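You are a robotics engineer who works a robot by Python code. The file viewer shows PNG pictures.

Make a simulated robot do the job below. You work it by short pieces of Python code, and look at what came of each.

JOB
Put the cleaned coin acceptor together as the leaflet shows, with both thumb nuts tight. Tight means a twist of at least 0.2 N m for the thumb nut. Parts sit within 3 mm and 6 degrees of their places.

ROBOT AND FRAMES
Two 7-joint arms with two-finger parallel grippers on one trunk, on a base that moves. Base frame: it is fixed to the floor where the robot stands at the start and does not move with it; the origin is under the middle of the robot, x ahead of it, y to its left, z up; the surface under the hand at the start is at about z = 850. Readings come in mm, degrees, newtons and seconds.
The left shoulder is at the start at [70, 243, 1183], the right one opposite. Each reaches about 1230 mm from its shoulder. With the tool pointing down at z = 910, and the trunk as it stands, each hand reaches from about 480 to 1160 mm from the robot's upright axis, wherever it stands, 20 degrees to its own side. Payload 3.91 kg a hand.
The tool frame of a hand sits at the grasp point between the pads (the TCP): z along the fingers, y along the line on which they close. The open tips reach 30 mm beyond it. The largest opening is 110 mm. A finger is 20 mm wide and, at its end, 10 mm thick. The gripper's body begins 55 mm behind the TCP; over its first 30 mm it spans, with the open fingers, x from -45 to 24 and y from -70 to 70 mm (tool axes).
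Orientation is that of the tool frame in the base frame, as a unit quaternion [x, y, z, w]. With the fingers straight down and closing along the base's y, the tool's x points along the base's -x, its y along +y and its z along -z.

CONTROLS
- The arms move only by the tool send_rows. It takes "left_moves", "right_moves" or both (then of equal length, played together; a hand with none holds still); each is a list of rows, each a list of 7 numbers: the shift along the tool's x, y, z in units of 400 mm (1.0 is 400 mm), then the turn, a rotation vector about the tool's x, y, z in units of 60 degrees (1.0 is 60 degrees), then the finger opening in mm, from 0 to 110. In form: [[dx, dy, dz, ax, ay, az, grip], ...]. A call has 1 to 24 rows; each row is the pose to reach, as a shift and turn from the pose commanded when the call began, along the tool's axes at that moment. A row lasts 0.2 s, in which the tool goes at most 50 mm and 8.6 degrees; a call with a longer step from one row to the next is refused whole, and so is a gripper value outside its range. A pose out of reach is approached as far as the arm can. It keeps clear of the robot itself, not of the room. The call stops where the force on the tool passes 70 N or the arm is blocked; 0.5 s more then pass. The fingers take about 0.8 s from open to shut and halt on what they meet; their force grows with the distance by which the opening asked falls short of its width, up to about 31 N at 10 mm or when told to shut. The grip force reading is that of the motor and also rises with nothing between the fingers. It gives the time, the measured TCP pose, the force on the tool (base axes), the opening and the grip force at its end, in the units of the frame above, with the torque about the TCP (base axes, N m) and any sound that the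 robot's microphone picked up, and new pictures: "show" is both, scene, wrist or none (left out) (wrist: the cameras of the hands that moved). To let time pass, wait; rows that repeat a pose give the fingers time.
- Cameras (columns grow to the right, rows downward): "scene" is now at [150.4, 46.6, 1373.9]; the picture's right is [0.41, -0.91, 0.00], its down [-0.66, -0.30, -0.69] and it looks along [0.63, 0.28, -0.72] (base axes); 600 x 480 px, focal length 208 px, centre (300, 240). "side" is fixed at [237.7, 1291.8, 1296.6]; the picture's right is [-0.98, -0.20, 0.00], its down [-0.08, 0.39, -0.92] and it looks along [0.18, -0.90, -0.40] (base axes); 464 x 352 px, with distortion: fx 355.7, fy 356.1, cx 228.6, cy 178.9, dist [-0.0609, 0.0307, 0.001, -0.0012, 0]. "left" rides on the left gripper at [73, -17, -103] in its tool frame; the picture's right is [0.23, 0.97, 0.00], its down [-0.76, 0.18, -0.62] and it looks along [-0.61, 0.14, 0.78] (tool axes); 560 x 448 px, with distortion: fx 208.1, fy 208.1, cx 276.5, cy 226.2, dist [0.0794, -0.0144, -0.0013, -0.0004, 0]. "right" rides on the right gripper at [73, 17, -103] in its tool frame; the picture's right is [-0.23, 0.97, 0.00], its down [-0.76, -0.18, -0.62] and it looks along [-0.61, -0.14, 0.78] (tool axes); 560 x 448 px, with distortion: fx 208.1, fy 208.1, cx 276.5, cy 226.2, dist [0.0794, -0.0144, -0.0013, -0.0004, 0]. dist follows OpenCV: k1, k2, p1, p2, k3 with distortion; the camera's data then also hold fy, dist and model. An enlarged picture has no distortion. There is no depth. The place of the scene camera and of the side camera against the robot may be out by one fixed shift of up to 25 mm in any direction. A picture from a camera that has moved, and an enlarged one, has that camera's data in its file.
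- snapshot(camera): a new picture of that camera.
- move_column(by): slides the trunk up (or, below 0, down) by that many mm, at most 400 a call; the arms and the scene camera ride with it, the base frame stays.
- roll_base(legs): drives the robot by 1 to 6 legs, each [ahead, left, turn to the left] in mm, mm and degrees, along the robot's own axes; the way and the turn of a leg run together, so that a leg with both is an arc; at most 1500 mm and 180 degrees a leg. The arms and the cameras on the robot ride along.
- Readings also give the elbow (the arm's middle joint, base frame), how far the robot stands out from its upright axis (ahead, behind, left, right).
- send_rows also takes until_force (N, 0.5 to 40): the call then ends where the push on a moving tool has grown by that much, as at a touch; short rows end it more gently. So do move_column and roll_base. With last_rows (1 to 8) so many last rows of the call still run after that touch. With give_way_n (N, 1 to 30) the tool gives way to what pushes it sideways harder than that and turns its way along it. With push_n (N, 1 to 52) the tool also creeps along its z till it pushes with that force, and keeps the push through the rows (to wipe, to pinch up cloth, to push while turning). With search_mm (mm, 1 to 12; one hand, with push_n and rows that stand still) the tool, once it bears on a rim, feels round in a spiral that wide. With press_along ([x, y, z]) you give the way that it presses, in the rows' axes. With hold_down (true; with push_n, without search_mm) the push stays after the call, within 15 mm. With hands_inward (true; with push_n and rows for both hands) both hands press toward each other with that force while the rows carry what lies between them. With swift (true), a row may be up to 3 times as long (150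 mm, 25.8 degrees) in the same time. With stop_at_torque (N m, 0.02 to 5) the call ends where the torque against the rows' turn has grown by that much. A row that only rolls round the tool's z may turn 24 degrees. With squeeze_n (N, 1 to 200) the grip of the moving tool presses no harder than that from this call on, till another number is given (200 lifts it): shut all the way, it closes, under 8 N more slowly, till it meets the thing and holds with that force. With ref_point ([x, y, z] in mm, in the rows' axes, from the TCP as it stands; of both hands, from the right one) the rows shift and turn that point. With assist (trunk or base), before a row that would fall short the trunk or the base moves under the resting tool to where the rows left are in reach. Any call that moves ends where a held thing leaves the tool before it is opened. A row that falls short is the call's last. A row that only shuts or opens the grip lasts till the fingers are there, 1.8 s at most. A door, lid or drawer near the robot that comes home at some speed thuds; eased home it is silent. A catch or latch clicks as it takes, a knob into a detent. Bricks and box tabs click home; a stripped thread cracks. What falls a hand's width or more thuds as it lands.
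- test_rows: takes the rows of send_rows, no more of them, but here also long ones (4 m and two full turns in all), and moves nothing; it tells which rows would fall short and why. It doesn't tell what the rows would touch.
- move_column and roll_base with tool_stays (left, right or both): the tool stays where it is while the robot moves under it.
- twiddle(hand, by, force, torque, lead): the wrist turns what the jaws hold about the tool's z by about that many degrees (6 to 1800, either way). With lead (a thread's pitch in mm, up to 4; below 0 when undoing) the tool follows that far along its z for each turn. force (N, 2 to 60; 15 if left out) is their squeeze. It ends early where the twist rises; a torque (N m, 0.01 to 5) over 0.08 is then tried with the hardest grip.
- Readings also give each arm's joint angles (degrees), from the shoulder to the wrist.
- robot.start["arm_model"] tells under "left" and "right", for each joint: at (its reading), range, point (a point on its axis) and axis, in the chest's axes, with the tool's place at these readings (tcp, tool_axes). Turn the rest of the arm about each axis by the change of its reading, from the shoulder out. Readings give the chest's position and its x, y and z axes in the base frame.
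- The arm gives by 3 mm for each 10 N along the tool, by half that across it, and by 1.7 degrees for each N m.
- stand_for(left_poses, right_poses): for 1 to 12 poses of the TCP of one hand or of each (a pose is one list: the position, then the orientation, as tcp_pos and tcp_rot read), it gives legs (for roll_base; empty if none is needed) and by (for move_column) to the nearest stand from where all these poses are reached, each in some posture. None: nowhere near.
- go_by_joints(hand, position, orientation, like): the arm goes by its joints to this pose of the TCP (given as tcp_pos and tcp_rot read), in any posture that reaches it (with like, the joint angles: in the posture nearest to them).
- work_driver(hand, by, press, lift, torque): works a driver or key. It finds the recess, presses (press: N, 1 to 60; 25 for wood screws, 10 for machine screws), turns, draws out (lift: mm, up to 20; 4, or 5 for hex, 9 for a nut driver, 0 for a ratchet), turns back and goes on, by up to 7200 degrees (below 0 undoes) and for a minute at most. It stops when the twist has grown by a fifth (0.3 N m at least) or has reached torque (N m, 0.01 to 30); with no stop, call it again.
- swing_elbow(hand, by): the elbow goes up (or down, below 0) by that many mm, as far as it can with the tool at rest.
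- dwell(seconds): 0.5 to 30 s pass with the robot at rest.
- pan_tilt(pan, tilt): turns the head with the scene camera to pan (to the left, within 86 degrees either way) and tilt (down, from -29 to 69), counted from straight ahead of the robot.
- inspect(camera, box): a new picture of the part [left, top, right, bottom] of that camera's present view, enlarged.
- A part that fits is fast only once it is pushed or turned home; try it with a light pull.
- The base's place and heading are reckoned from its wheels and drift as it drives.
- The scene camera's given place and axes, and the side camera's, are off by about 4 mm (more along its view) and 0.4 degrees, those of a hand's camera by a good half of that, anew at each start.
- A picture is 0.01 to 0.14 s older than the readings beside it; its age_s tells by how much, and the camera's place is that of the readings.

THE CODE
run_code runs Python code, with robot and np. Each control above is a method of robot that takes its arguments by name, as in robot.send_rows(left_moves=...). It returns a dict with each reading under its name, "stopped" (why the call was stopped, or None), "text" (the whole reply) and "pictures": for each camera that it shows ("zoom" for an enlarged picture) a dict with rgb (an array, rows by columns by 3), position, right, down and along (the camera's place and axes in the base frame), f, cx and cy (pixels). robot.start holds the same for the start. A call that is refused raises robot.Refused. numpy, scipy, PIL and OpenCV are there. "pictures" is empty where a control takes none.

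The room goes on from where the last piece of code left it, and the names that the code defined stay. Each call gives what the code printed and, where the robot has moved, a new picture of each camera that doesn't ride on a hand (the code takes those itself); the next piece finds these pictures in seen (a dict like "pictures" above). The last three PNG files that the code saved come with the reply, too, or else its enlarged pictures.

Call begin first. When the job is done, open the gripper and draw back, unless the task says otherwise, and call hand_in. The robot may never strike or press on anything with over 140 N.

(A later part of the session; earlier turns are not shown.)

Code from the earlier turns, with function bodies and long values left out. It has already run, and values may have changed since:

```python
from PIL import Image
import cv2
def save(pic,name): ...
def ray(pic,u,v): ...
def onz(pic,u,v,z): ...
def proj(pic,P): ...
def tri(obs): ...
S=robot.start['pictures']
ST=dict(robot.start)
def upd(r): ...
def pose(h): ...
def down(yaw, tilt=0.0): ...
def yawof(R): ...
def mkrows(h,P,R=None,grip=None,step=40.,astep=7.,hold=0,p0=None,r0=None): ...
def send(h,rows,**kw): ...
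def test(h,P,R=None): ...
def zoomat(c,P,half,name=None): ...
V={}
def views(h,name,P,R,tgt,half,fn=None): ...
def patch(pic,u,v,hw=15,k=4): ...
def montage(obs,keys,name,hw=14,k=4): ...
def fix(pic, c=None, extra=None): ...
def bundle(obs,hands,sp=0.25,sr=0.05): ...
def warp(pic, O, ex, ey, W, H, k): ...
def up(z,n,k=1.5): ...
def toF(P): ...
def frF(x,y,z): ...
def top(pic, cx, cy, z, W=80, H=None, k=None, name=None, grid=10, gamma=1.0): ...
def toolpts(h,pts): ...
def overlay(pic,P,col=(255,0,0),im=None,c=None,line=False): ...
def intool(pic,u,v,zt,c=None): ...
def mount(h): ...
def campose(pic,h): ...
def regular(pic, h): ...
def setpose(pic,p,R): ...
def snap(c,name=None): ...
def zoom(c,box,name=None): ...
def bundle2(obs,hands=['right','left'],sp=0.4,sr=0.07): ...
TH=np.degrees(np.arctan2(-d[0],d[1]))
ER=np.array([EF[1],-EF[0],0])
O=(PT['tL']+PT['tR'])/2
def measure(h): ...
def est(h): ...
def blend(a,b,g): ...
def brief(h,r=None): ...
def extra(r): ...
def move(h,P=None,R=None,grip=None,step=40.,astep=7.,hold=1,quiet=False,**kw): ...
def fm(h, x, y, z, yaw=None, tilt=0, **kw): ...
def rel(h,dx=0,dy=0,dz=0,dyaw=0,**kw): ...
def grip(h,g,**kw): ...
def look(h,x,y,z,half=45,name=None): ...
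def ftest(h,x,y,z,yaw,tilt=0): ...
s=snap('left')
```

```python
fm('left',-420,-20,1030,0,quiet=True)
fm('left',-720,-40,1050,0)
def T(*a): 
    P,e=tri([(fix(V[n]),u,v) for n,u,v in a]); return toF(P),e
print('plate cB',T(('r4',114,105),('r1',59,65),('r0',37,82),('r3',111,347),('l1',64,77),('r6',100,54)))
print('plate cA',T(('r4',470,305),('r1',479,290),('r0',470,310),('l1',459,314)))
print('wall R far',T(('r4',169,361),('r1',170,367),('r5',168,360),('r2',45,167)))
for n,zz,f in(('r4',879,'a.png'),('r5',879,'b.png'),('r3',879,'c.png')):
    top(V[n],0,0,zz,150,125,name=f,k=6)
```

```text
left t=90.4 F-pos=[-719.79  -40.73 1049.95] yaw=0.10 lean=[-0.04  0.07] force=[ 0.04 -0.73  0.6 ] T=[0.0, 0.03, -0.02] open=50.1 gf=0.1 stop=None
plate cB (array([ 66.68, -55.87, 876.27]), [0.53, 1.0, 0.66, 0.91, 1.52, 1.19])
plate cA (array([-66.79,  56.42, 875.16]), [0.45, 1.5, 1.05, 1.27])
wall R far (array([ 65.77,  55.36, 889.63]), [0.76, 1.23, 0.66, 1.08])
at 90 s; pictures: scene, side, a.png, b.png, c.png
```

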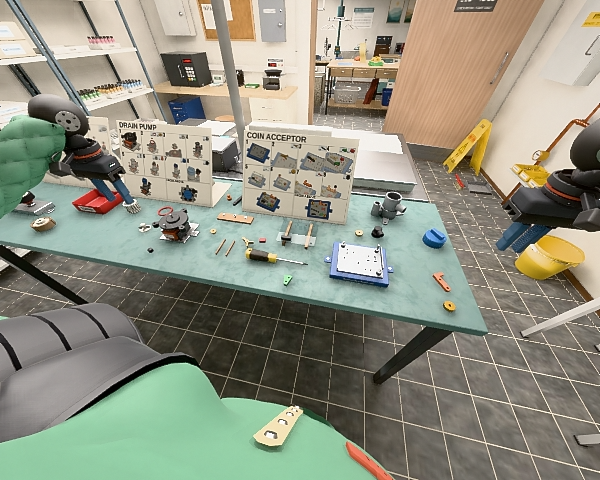

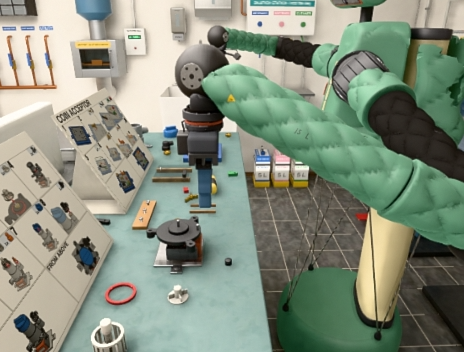

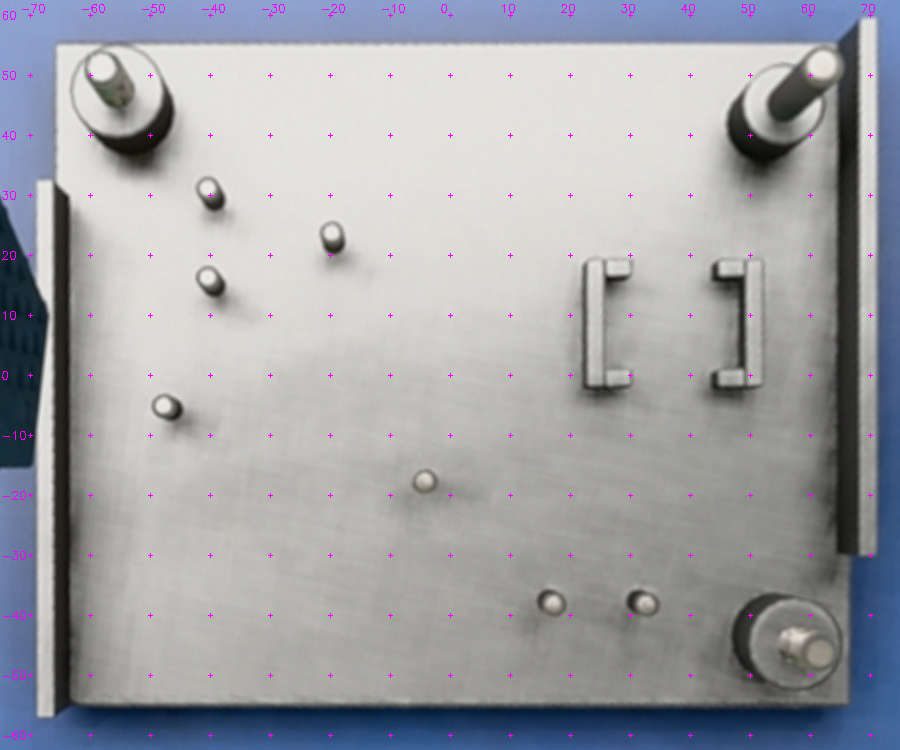

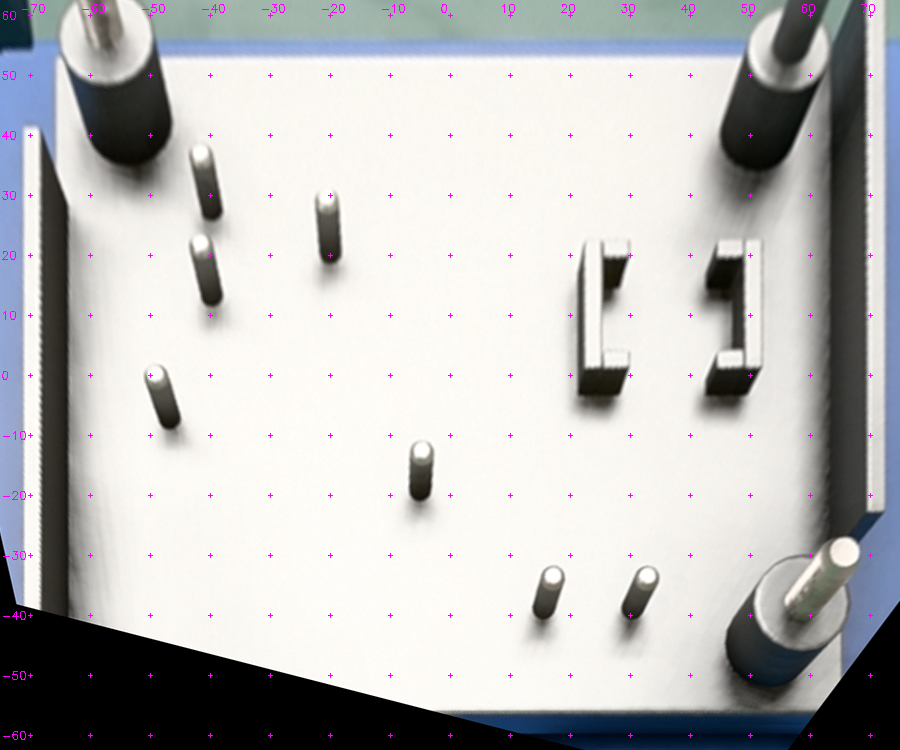

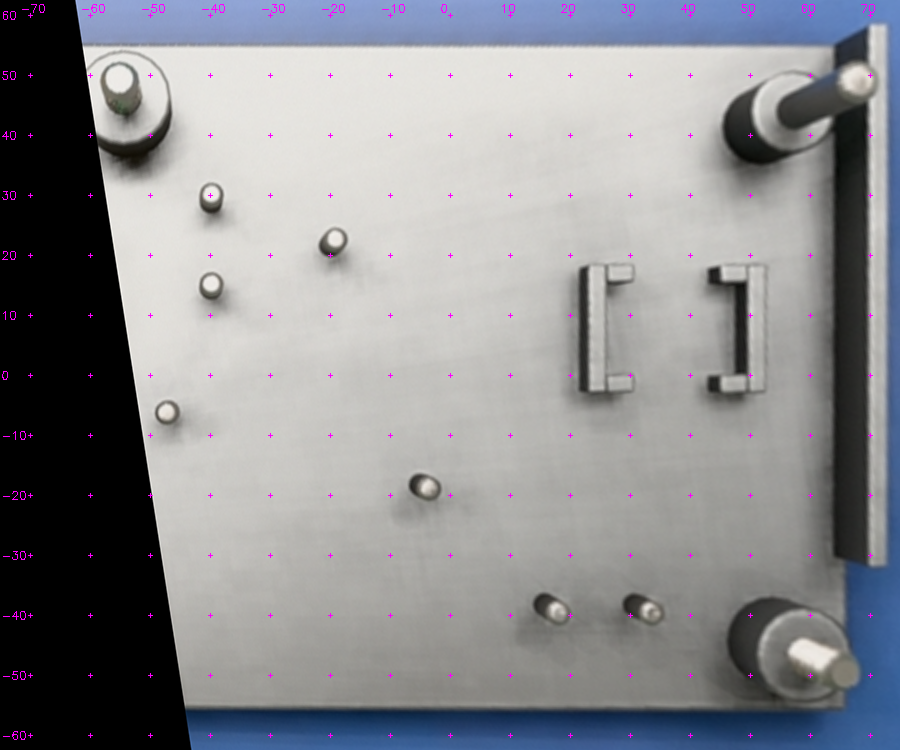

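```python
fm('right',0,-30,1020,0,grip=30)
fm('right',-340,10,1000,0)
ftest('right',-361,19,882,-83.4)
print(ST['right_joint angles'])
```

```text
right t=92.7 F-pos=[   2.66  -32.33 1021.2 ] yaw=-0.05 lean=[0.13 0.11] force=[ 0.27 -0.16  0.4 ] T=[-0.02, 0.01, 0.01] open=29.9 gf=0.0 stop=None
right t=95.1 F-pos=[-340.69    9.96  999.98] yaw=-0.02 lean=[0.03 0.01] force=[-0.78  0.18  0.4 ] T=[-0.01, 0.0, -0.05] open=29.9 gf=0.0 stop=None
every row is in reach
[93.1, -7.4, -90.1, 96.2, 92.5, -89.0, 91.0]
at 95 s; pictures: scene, side
```

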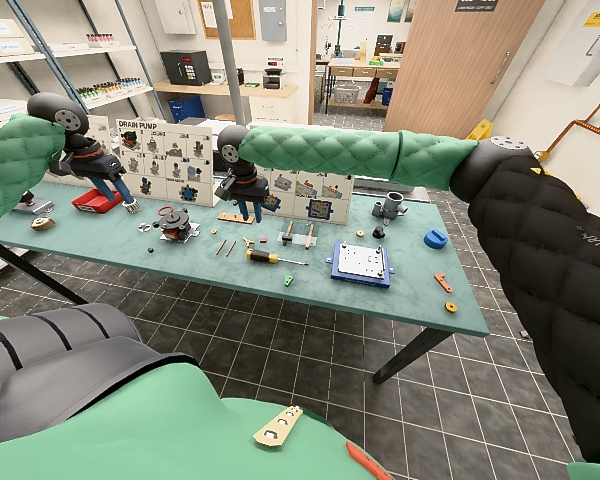

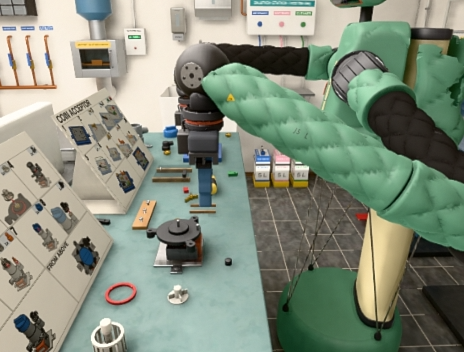

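```python
def draw(im,cx,cy,W,H,k,pts,col,closed=True):
    pts=np.array(pts,float); uv=np.stack([(pts[:,0]-cx+W/2)*k,(cy+H/2-pts[:,1])*k],1)
    cv2.polylines(im,[np.round(uv*16).astype(np.int32)],closed,col,1,cv2.LINE_AA,4)
def circ(x,y,r): a=np.linspace(0,2*np.pi,48); return np.stack([x+r*np.cos(a),y+r*np.sin(a)],1)
def foot(pic,z,g):
    p,R=pic['tcp']; a=R.apply([0,0,1]); out=[]
    for s in(1,-1):
        P=p+R.apply([[10,s*g/2,0],[-10,s*g/2,0],[-10,s*(g/2+10),0],[10,s*(g/2+10),0]]); P=P+np.outer((z-P[:,2])/a[2],a); out.append(toF(P)[:,:2])
    return out
def topo(pic,cx,cy,z,W=70,H=None,name=None,g=None,shapes=(),k=None,gamma=1.0,grid=10):
    H=H or W; k=k or 800/max(W,H); im=top(pic,cx,cy,z,W,H,k,None,grid,gamma)
    if g is not None:
        for f in foot(pic,z,g): draw(im,cx,cy,W,H,k,f,(255,0,0))
    for s in shapes: draw(im,cx,cy,W,H,k,s,(0,255,255))
    if name: Image.fromarray(im).save(name)
    return im
fm('right',-361,19,990,-83.4,grip=10)
fm('right',-361,19,905,-83.4,step=20)
print(ST['right_joint angles'])
V['cr5']=look('right',-372,18,858,50,'a.png')
topo(V['cr5'],-372,18,860,70,name='b.png',g=10)
```

```text
right t=98.2 F-pos=[-361.92   19.06  990.33] yaw=-83.37 lean=[ 0.06 -0.07] force=[-0.26  0.67  0.1 ] T=[0.01, 0.04, 0.01] open=9.8 gf=0.1 stop=None
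right t=100.1 F-pos=[-361.18   19.11  905.18] yaw=-83.34 lean=[-0.11  0.03] force=[0.5 0.4 0.5] T=[0.0, 0.02, 0.02] open=9.8 gf=0.1 stop=None
[88.7, -9.7, -96.4, 92.5, 88.0, -83.2, 173.0]
at 100 s; pictures: scene, side, a.png, b.png
```

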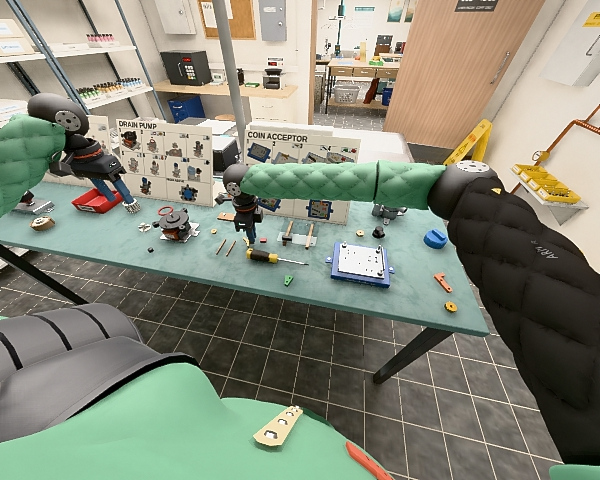

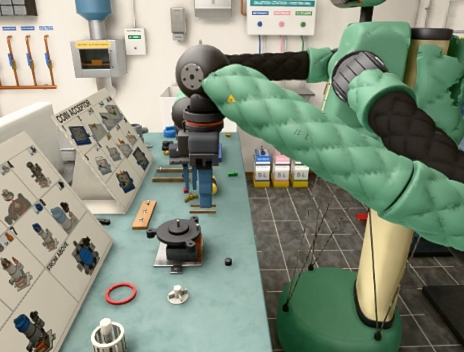

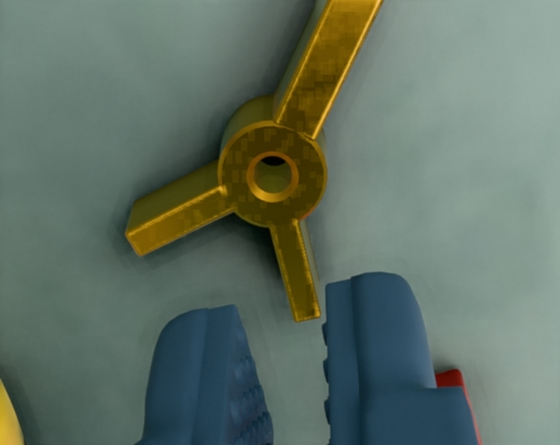

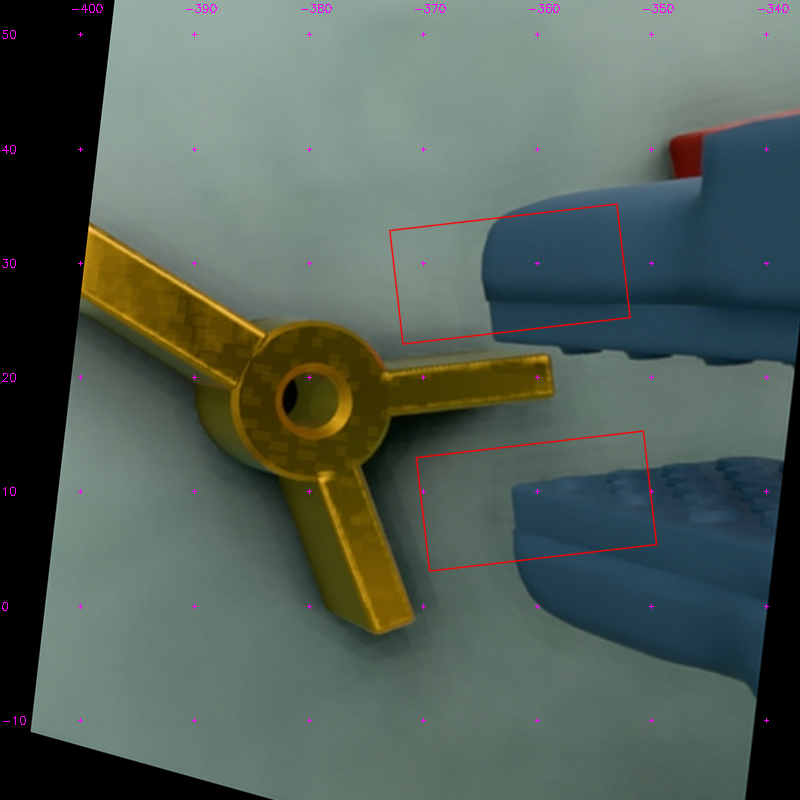

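```python
fm('right',-361.8,19.8,895,-83.4,step=10,quiet=True)
fm('right',-361.8,19.8,881.5,-83.4,step=3,until_force=4)
a=look('right',-372,18,858,50,'a.png')
grip('right',0,squeeze_n=25)
fm('right',-361.8,19.8,895,-83.4,step=5)
upd(robot.dwell(seconds=3)); brief('right')
V['cr6']=look('right',-375,18,871,50,'b.png')
```

```text
right t=102.3 F-pos=[-361.93   19.56  881.46] yaw=-83.36 lean=[0.09 0.04] force=[-0.02  0.82  0.3 ] T=[-0.02, -0.02, 0.0] open=9.8 gf=0.0 stop=None
right t=103.5 F-pos=[-361.93   19.56  881.46] yaw=-83.36 lean=[0.09 0.04] force=[0.13 0.59 1.8 ] T=[0.0, 0.04, -0.01] open=2.8 gf=31.3 stop=None
right t=104.4 F-pos=[-362.25   20.07  895.21] yaw=-83.34 lean=[-0.07 -0.04] force=[-1.07  0.24 -0.7 ] T=[0.01, -0.01, 0.01] open=2.8 gf=31.3 stop=None
right t=107.4 F-pos=[-362.25   20.07  895.21] yaw=-83.34 lean=[-0.07 -0.04] force=[ 0.37 -0.19 -0.2 ] T=[-0.02, -0.03, -0.03] open=2.8 gf=30.8 stop=None
at 107 s; pictures: scene, side, a.png, b.png
```

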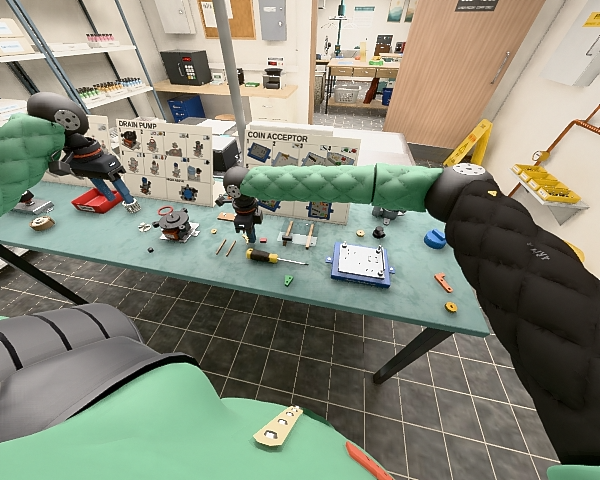

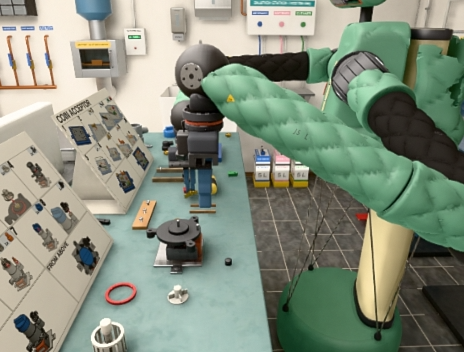

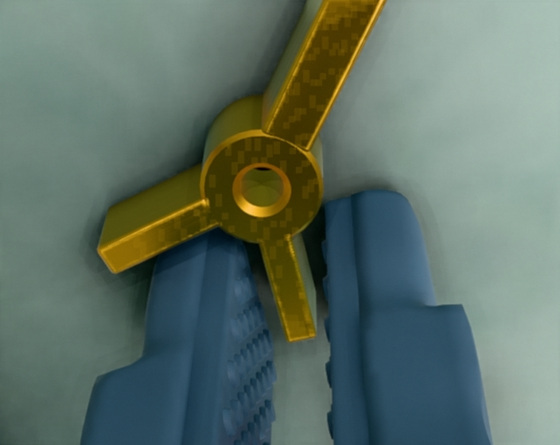

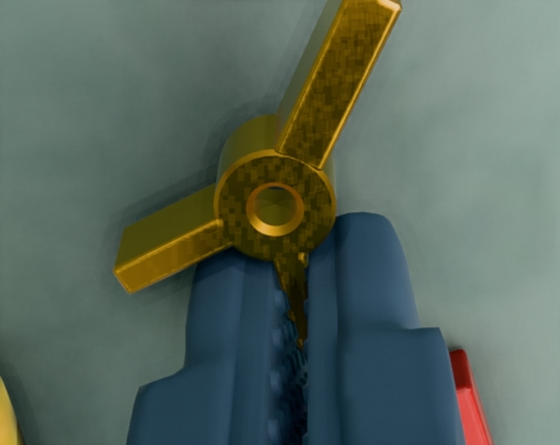

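```python
fm('right',-361.8,19.8,955,-80,step=20,quiet=True)
fm('right',-6,33,955,-51.8,step=25)
fm('right',-6,33,924,-51.8,step=10)
q=V['cr7']=look('right',-22,15,886,75,'a.png')
PF=dict(A=(-54,44,901),B=(54,-44,901),C=(-20,22,885.75),P=(52.1,42.1,908.3),R1=(-47.15,-6,885.75),R2=(-4.85,-18.1,885.75),S1=(-40,14.72,885.75),S2=(-40,29.28,885.75),W1=(31,-38,885.75),W2=(16,-38,885.75),tL=(-97.05,0,856.9),tR=(97.05,0,856.9))
def predict(q,ks):
    H,W=q['rgb'].shape[:2]; o={}
    for k in ks:
        u,v=proj(fix(q),frF(*PF[k]))[0]
        if 3<u<W-3 and 3<v<H-3: o[k]=(float(u),float(v))
    return o
def pinview(q,ks,name,r=None,W=10,k=20):
    # each pin top seen from above at its own height, with the expected outline
    ims=[]
    for key in ks:
        x,y,z=PF[key]; im=top(q,x,y,z,W,W,k,None,0)
        draw(im,x,y,W,W,k,circ(x,y,r or 1.4),(255,0,0)); cv2.drawMarker(im,(int(W*k/2),)*2,(255,0,0),cv2.MARKER_CROSS,7,1); cv2.putText(im,key,(2,12),0,0.45,(255,0,255),1); ims.append(im)
    Image.fromarray(np.hstack(ims)).save(name)
pinview(q,['R1','R2','S1','S2','A'],'b.png')
p,R=q['tcp']; ztop=p[2]-21.5
topo(q,-24,22,ztop,60,name='c.png',shapes=[circ(-20,22,3.2),circ(-20,22,6.7),[(-20,22),(-46,22)]])
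```

```text
right t=113.1 F-pos=[ -6.24  32.57 955.67] yaw=-51.83 lean=[ 0.05 -0.03] force=[ 0.32 -0.38 -0.2 ] T=[0.02, -0.01, -0.03] open=2.8 gf=31.0 stop=None
right t=114.9 F-pos=[ -6.27  32.78 924.15] yaw=-51.81 lean=[-0.01 -0.06] force=[ 0.23 -0.36 -0.3 ] T=[-0.04, -0.01, -0.01] open=2.8 gf=31.1 stop=None
at 115 s; pictures: scene, side, a.png, b.png, c.png
```

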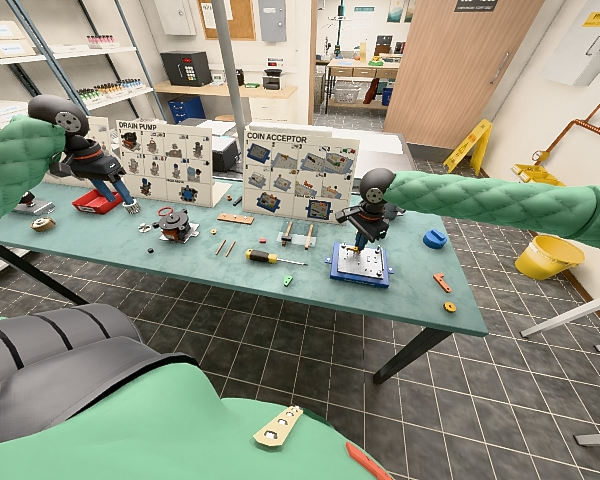

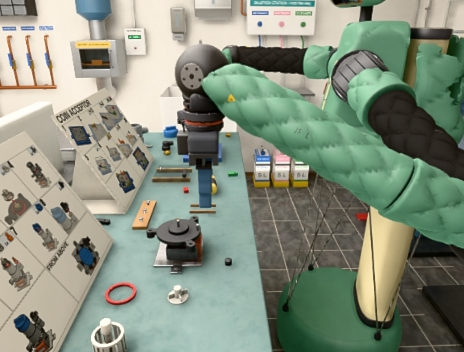

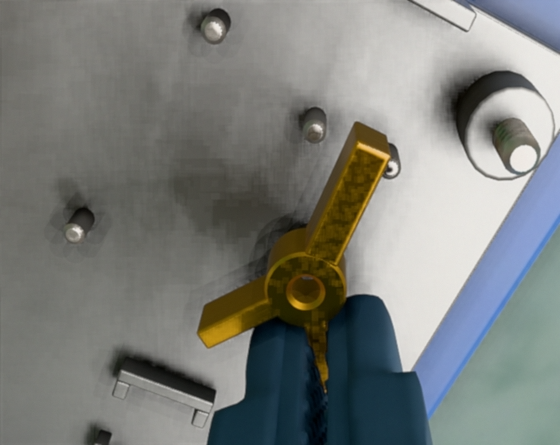

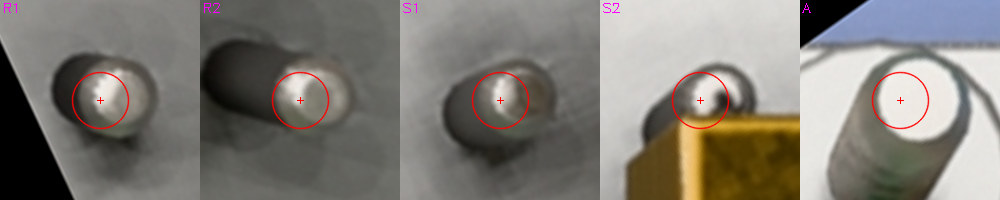

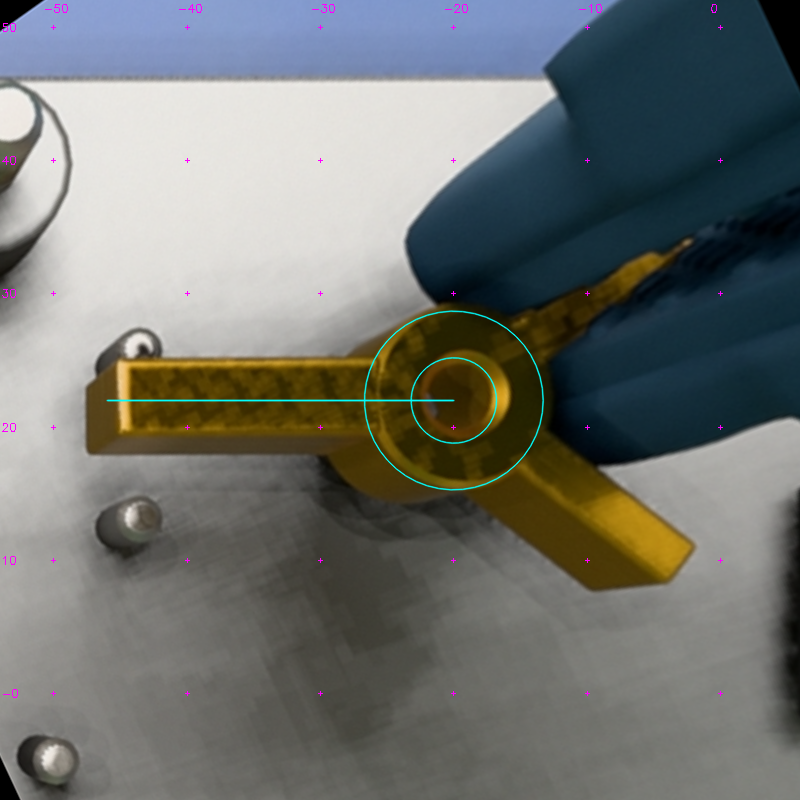

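```python
rel('right',0,-0.3,-4,step=4,quiet=True)
rel('right',0,0,-14,step=1,hold=0,until_force=3)
r=upd(robot.dwell(seconds=0.5)); brief('right')
q=look('right',-22,15,886,75,'a.png')
```

```text
right t=118.3 F-pos=[ -6.09  32.55 913.94] yaw=-51.86 lean=[-0.05 -0.03] force=[-2.72 -0.72 -1.2 ] T=[0.02, 0.01, 0.01] open=2.8 gf=30.6 stop=stopped in row 7 (right hand): the force on the tool changed by as much as was asked; the commanded pose now lies on the row's line, as far along as the tool got
  !! ["stopped in row 7 (right hand): the force on the tool changed by as much as was asked; the commanded pose now lies on the row's line, as far along as the tool got"]
right t=118.8 F-pos=[ -6.09  32.55 913.94] yaw=-51.86 lean=[-0.05 -0.03] force=[-1.49 -0.69 -0.7 ] T=[0.05, 0.01, -0.04] open=2.8 gf=31.0 stop=None
at 119 s; pictures: scene, side, a.png
```

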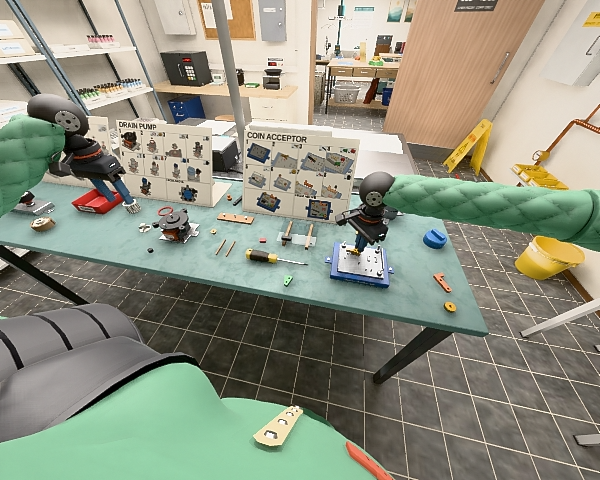

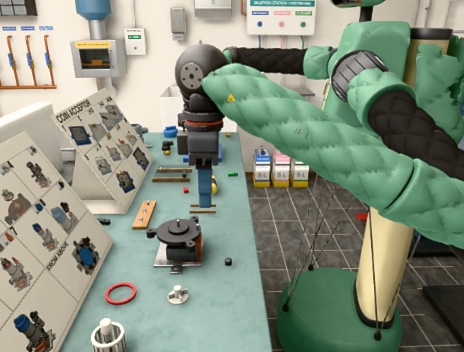

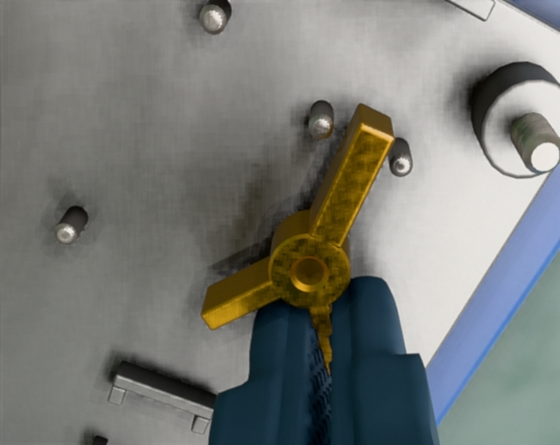

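```python
rel('right',-0.45,-0.15,0,quiet=True)
rel('right',0,0,-8,step=1,hold=0,until_force=4)
r=upd(robot.dwell(seconds=0.5)); brief('right')
q=look('right',-22,15,886,75,'a.png')
```

```text
right t=121.3 F-pos=[ -6.56  32.35 909.82] yaw=-51.89 lean=[ 0.08 -0.06] force=[ 0.37 -1.11  0.5 ] T=[-0.04, 0.0, -0.02] open=2.8 gf=30.9 stop=stopped in row 7 (right hand): the force on the tool changed by as much as was asked; the commanded pose now lies on the row's line, as far along as the tool got
  !! ["stopped in row 7 (right hand): the force on the tool changed by as much as was asked; the commanded pose now lies on the row's line, as far along as the tool got"]
right t=121.8 F-pos=[ -6.56  32.35 909.82] yaw=-51.89 lean=[ 0.08 -0.06] force=[-0.59  0.13  1.4 ] T=[0.01, 0.01, -0.05] open=2.8 gf=30.9 stop=None
at 122 s; pictures: scene, side, a.png
```

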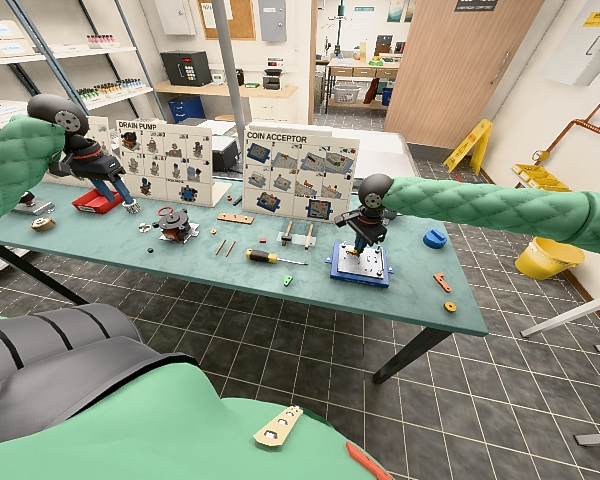

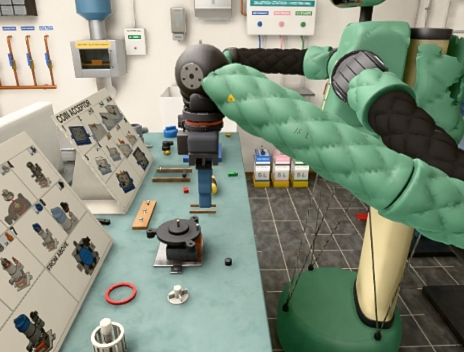

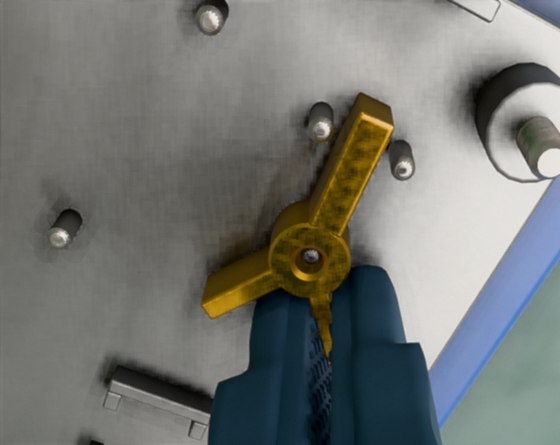

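```python
grip('right',9)
rel('right',0,0,20,step=4,quiet=True)
fm('right',-6,33,950,-51.8,quiet=True)
q=look('right',-22,15,886,60,'a.png')
topo(q,-24,22,887.7,70,name='b.png',shapes=[circ(-20,22,6.7),[(-20,22),(-46,22)]])
fm('right',150,-30,1050,0,grip=40)
```

```text
right t=122.6 F-pos=[ -6.56  32.35 909.82] yaw=-51.89 lean=[ 0.08 -0.06] force=[0.21 0.47 0.1 ] T=[0.02, -0.04, 0.02] open=9.7 gf=0.0 stop=None
right t=127.2 F-pos=[ 150.07  -30.09 1049.79] yaw=0.06 lean=[-0.03  0.1 ] force=[-0.36  0.7  -0.4 ] T=[0.02, -0.02, -0.01] open=39.8 gf=0.1 stop=None
at 127 s; pictures: scene, side, a.png, b.png
```

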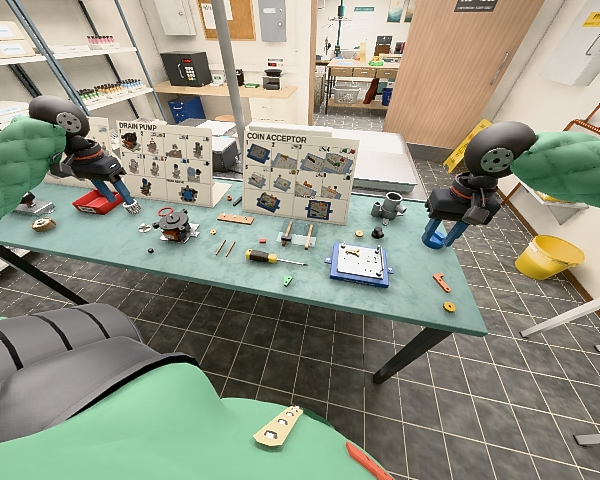

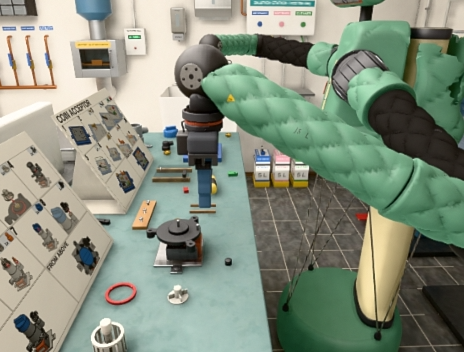

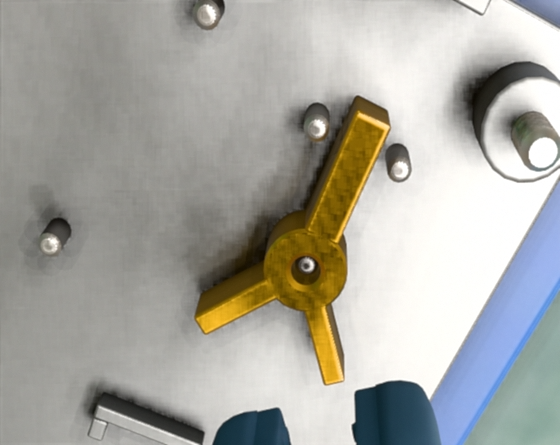

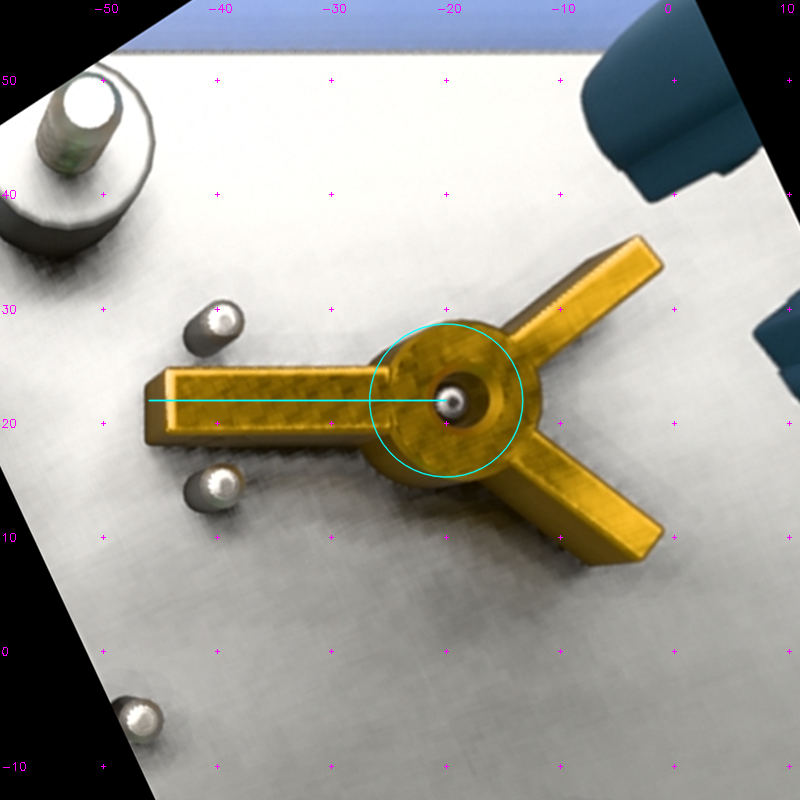

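```python
# leaflet top view -> fixture mm, by the pins seen in it
src=np.array([(253,180),(359,221),(321,331),(444,337),(524,388),(562,377),(630,378),(185,349),(670,205),(302,214),(318,258)],float)
dst=np.array([(-54,44),(-20,22),(-47.15,-6),(-4.85,-18.1),(16,-38),(31,-38),(54,-44),(-97,0),(97,0),(-40,29.3),(-40,14.7)],float)
im=np.array(Image.fromarray(V['leaf_top']['rgb'][::-1,::-1].astype(np.uint8)).resize((840,667),Image.LANCZOS))
k=5; Hm,_=cv2.findHomography(src,np.stack([(dst[:,0]+90)*k,(75-dst[:,1])*k],1))
w=cv2.warpPerspective(im,Hm,(180*k,150*k),flags=cv2.INTER_CUBIC); w=np.clip(w.astype(float)*1.5,0,255).astype(np.uint8)
for x in range(-80,90,10):
    for y in range(-70,80,10): cv2.drawMarker(w,((x+90)*k,(75-y)*k),(255,0,255),cv2.MARKER_CROSS,4,1)
Image.fromarray(w).save('a.png')
fm('left',-530,60,1020,-12,10,grip=26)
fm('left',-530,130,980,-12,25)
s=snap('left'); setpose(s,*est('left')); V['gap1']=s; save(s,'c.png')
V['rl1']=look('left',-512,250,855,50)
a=topo(V['rl1'],-520,250,860,110,k=6); b=topo(V['rl0'],-520,250,860,110,k=6); Image.fromarray(np.hstack([a,b])).save('b.png')
```

```text
left t=129.1 F-pos=[-531.57   54.76 1016.75] yaw=-11.88 lean=[1.88 9.58] force=[-0.38 -0.32 -0.2 ] T=[0.01, 0.02, 0.0] open=25.9 gf=0.0 stop=None
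left t=130.2 F-pos=[-526.96  132.92  981.73] yaw=-11.91 lean=[ 5.06 23.75] force=[ 0.02  0.1  -0.6 ] T=[0.0, -0.02, 0.0] open=25.9 gf=0.0 stop=None
at 130 s; pictures: scene, side, a.png, c.png, b.png
```

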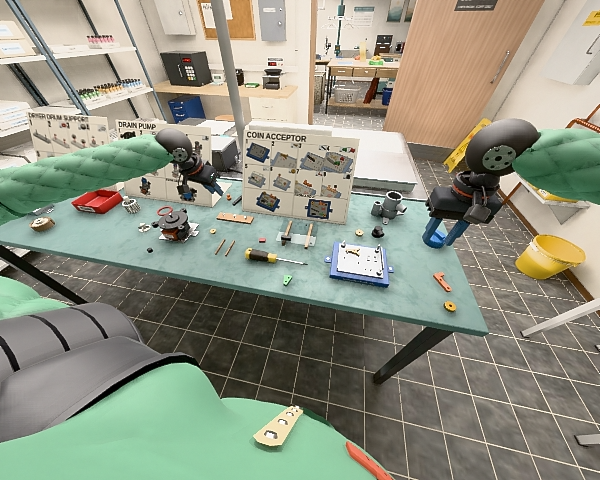

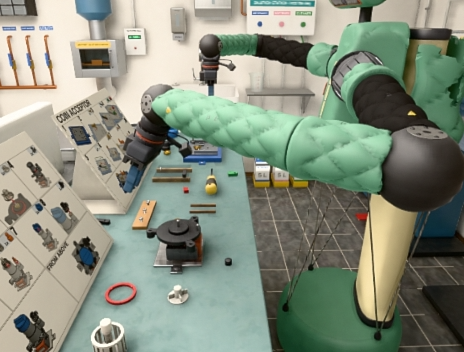

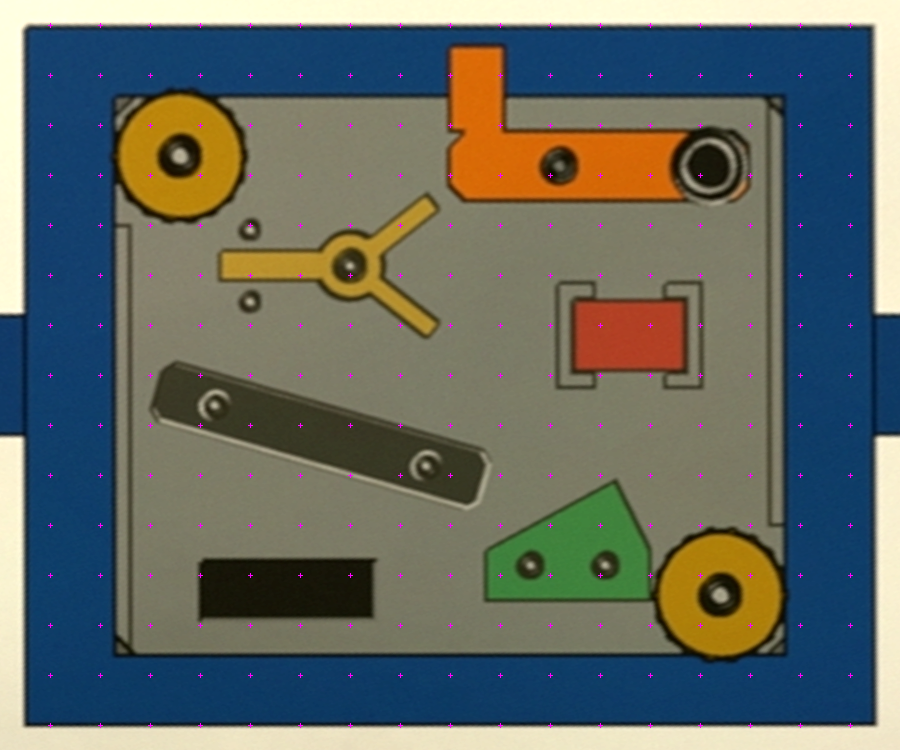

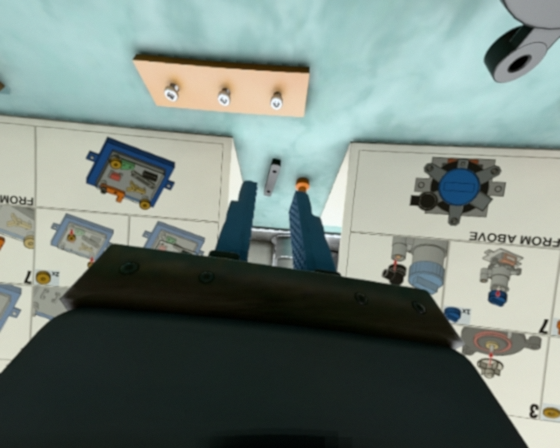

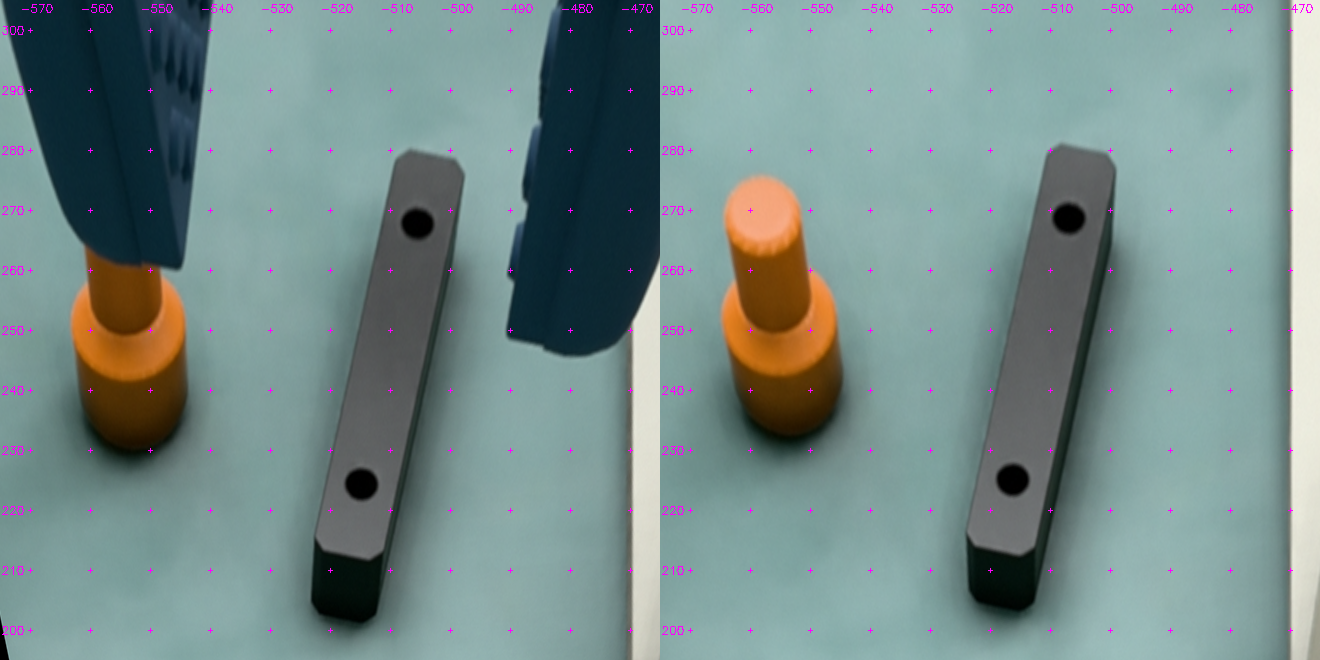

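```python
g0,g1=fix(V['gap0']),fix(V['gap1'])
print(toF(onz(g1,232,138,851)),toF(onz(g0,221,159,851)),toF(onz(g1,350,143,851)),toF(onz(g0,317,179,851)))
def onx(q,u,v,x):
    o,d=ray(q,u,v); t=(x-(o-O)@ER)/(d@ER); return toF(o+t*d)
print(onx(g0,203,248,-470),onx(g0,306,269,-599),onx(g1,337,270,-599))
print(toF(tri([(fix(V['leaf_top']),*proj(fix(V['leaf_top']),onz(fix(V['leaf_top']),100,100,900))[0])]+[(S['scene'],300,200)])[0]) if 0 else '')
def bodypts():
    P=[(x,y,z) for x in(-45,24) for y in np.linspace(-70,70,15) for z in(-55,-85,-110)]
    P+=[(48*np.cos(a),48*np.sin(a),z) for a in np.linspace(0,6.28,16) for z in(-110,-150,-200,-240)]
    cam=[(73+a,-17+b,-103+c) for a in(-20,28) for b in(-22,22) for c in(-28,15)]
    return np.array(P),np.array(cam)
for tilt in(30,35,40,45):
  for yc in(232,240,246):
    R=down(TH-12,tilt); tip=frF(-510.9+(yc-246.5)*0.213,yc,850+1.5+10*np.sin(np.radians(tilt)))
    p=tip-R.apply([0,0,30]); Bp,Cp=bodypts(); W=toF(p+R.apply(Bp)); C=toF(p+R.apply(Cp))
    m=(W[:,0]>-475)|(W[:,0]<-594); cl=(186+0.364*(W[:,2]-850)-W[:,1])[m].min()*0.94
    print(tilt,yc,'leaflet clearance %.0f'%cl,'body low',W[W[:,2].argmin()],'cam low',C[C[:,2].argmin()])
```

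```text
[-466.19  185.33  851.  ] [-468.25  185.63  851.  ] [-597.27  181.92  851.  ] [-599.44  183.45  851.  ]
[-470.    234.34  957.19] [-599.    237.85  962.37] [-599.    258.19  971.65]

30 232 leaflet clearance 5 body low [-458.68  155.54  918.11] cam low [-506.29   80.62  908.19]
30 240 leaflet clearance -5 body low [-456.97  163.54  918.11] cam low [-504.59   88.62  908.19]
30 246 leaflet clearance -10 body low [-455.69  169.54  918.11] cam low [-503.31   94.62  908.19]
35 232 leaflet clearance 13 body low [-459.74  150.53  913.1 ] cam low [-507.11   76.76  895.96]
35 240 leaflet clearance 5 body low [-458.04  158.53  913.1 ] cam low [-505.41   84.76  895.96]
35 246 leaflet clearance -3 body low [-456.76  164.53  913.1 ] cam low [-504.13   90.76  895.96]
40 232 leaflet clearance 20 body low [-460.7   146.02  907.61] cam low [-507.7    74.02  883.4 ]
40 240 leaflet clearance 12 body low [-459.    154.02  907.61] cam low [-505.99   82.02  883.4 ]
40 246 leaflet clearance 7 body low [-457.72  160.02  907.61] cam low [-504.71   88.02  883.4 ]
45 232 leaflet clearance 27 body low [-461.54  142.06  901.7 ] cam low [-508.04   72.42  870.59]
45 240 leaflet clearance 19 body low [-459.84  150.06  901.7 ] cam low [-506.33   80.42  870.59]
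45 246 leaflet clearance 14 body low [-458.56  156.06  901.7 ] cam low [-505.06   86.42  870.59]
at 130 s; pictures: none, as the robot has not moved
```

```python
Rr=down(TH-12,35)
def tipmove(h,x,y,z,R,**kw): return move(h,frF(x,y,z)-R.apply([0,0,30]),R,**kw)
zt=850+1.5+10*np.sin(np.radians(35))
tipmove('left',-521,195,925,Rr,grip=22,step=20)
print(ST['left_joint angles'],ST['left_elbow'])
tipmove('left',-513.5,234,zt+22,Rr,step=5,until_force=4)
q=V['rl2']=look('left',-512,240,858,55,'a.png')
p,R=q['tcp']; print(toF(p+R.apply([0,0,30])))
fp=[toF(p+R.apply([[10,s*11,30],[-10,s*11,30],[-10,s*21,30],[10,s*21,30]]))[:,:2] for s in(1,-1)]
topo(q,-515,240,860,90,name='b.png',shapes=fp)
```

```text
left t=131.4 F-pos=[-524.5   178.63  949.55] yaw=-12.08 lean=[ 6.84 32.23] force=[ 0.15  0.68 -0.7 ] T=[0.0, -0.02, 0.0] open=22.1 gf=0.0 stop=None
[-47.1, 86.2, 41.7, 121.2, 64.9, -56.4, 35.7] [84.0, 782.3, 1142.1]
left t=134.6 F-pos=[-518.6   217.69  905.95] yaw=-12.15 lean=[ 6.86 32.32] force=[-1.05  0.34 -0.3 ] T=[-0.02, 0.01, 0.0] open=22.1 gf=0.1 stop=None
[-515.01  234.61  881.44]
at 135 s; pictures: scene, side, a.png, b.png
```

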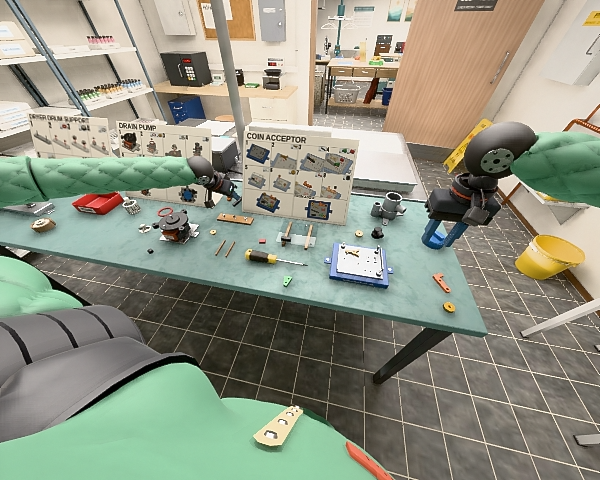

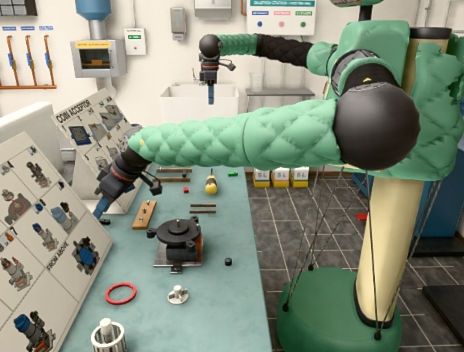

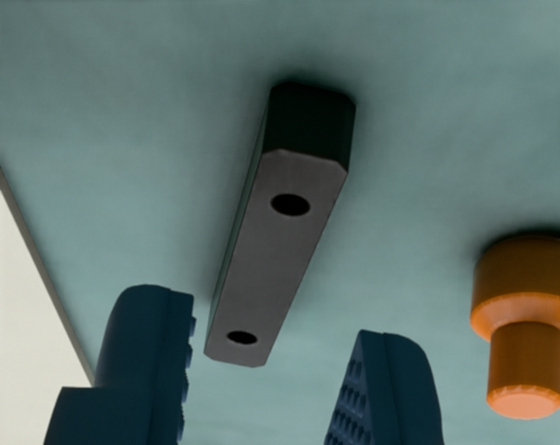

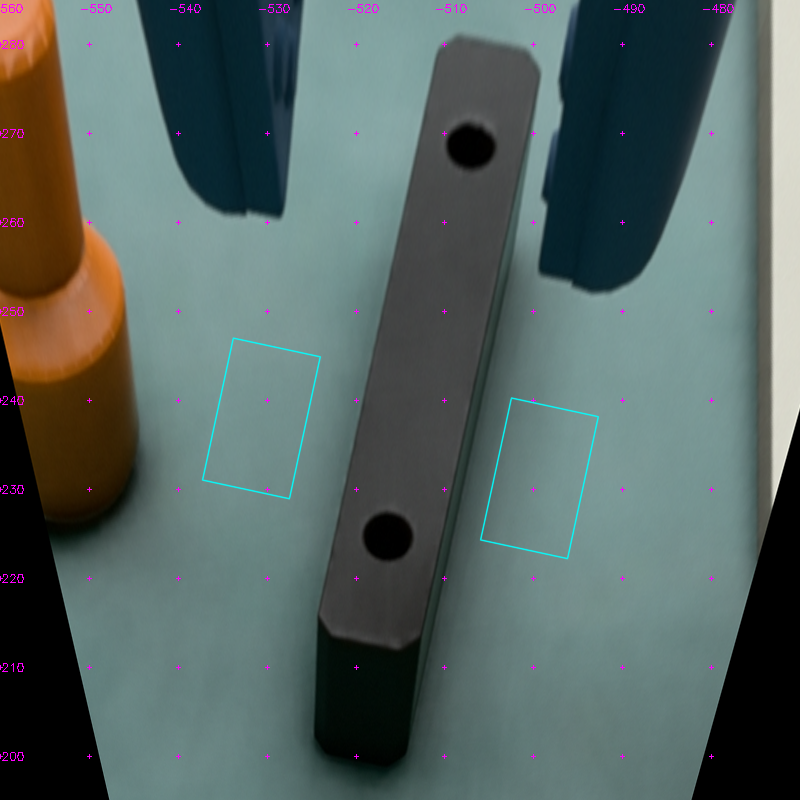

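```python
tipmove('left',-512.4,244,zt+12,Rr,step=3,until_force=3)
tipmove('left',-512.4,244,zt,Rr,step=2,until_force=3)
q=look('left',-512,240,858,55,'a.png')
p,R=q['tcp']; print(toF(p+R.apply([0,0,30])))
zoomat('scene',frF(-512,200,920),45,'b.png'); zoomat('side',frF(-512,200,920),70,'c.png')
```

```text
left t=136.3 F-pos=[-516.13  227.66  893.44] yaw=-11.91 lean=[ 6.82 32.01] force=[ 0.35  0.64 -0.3 ] T=[-0.01, 0.0, 0.01] open=22.1 gf=0.1 stop=None
left t=138.0 F-pos=[-515.85  226.94  881.69] yaw=-11.89 lean=[ 6.77 32.15] force=[-0.13  0.34 -0.9 ] T=[-0.01, 0.01, 0.0] open=22.1 gf=0.0 stop=None
[-512.31  243.78  857.11]
at 138 s; pictures: scene, side, a.png, b.png, c.png
```

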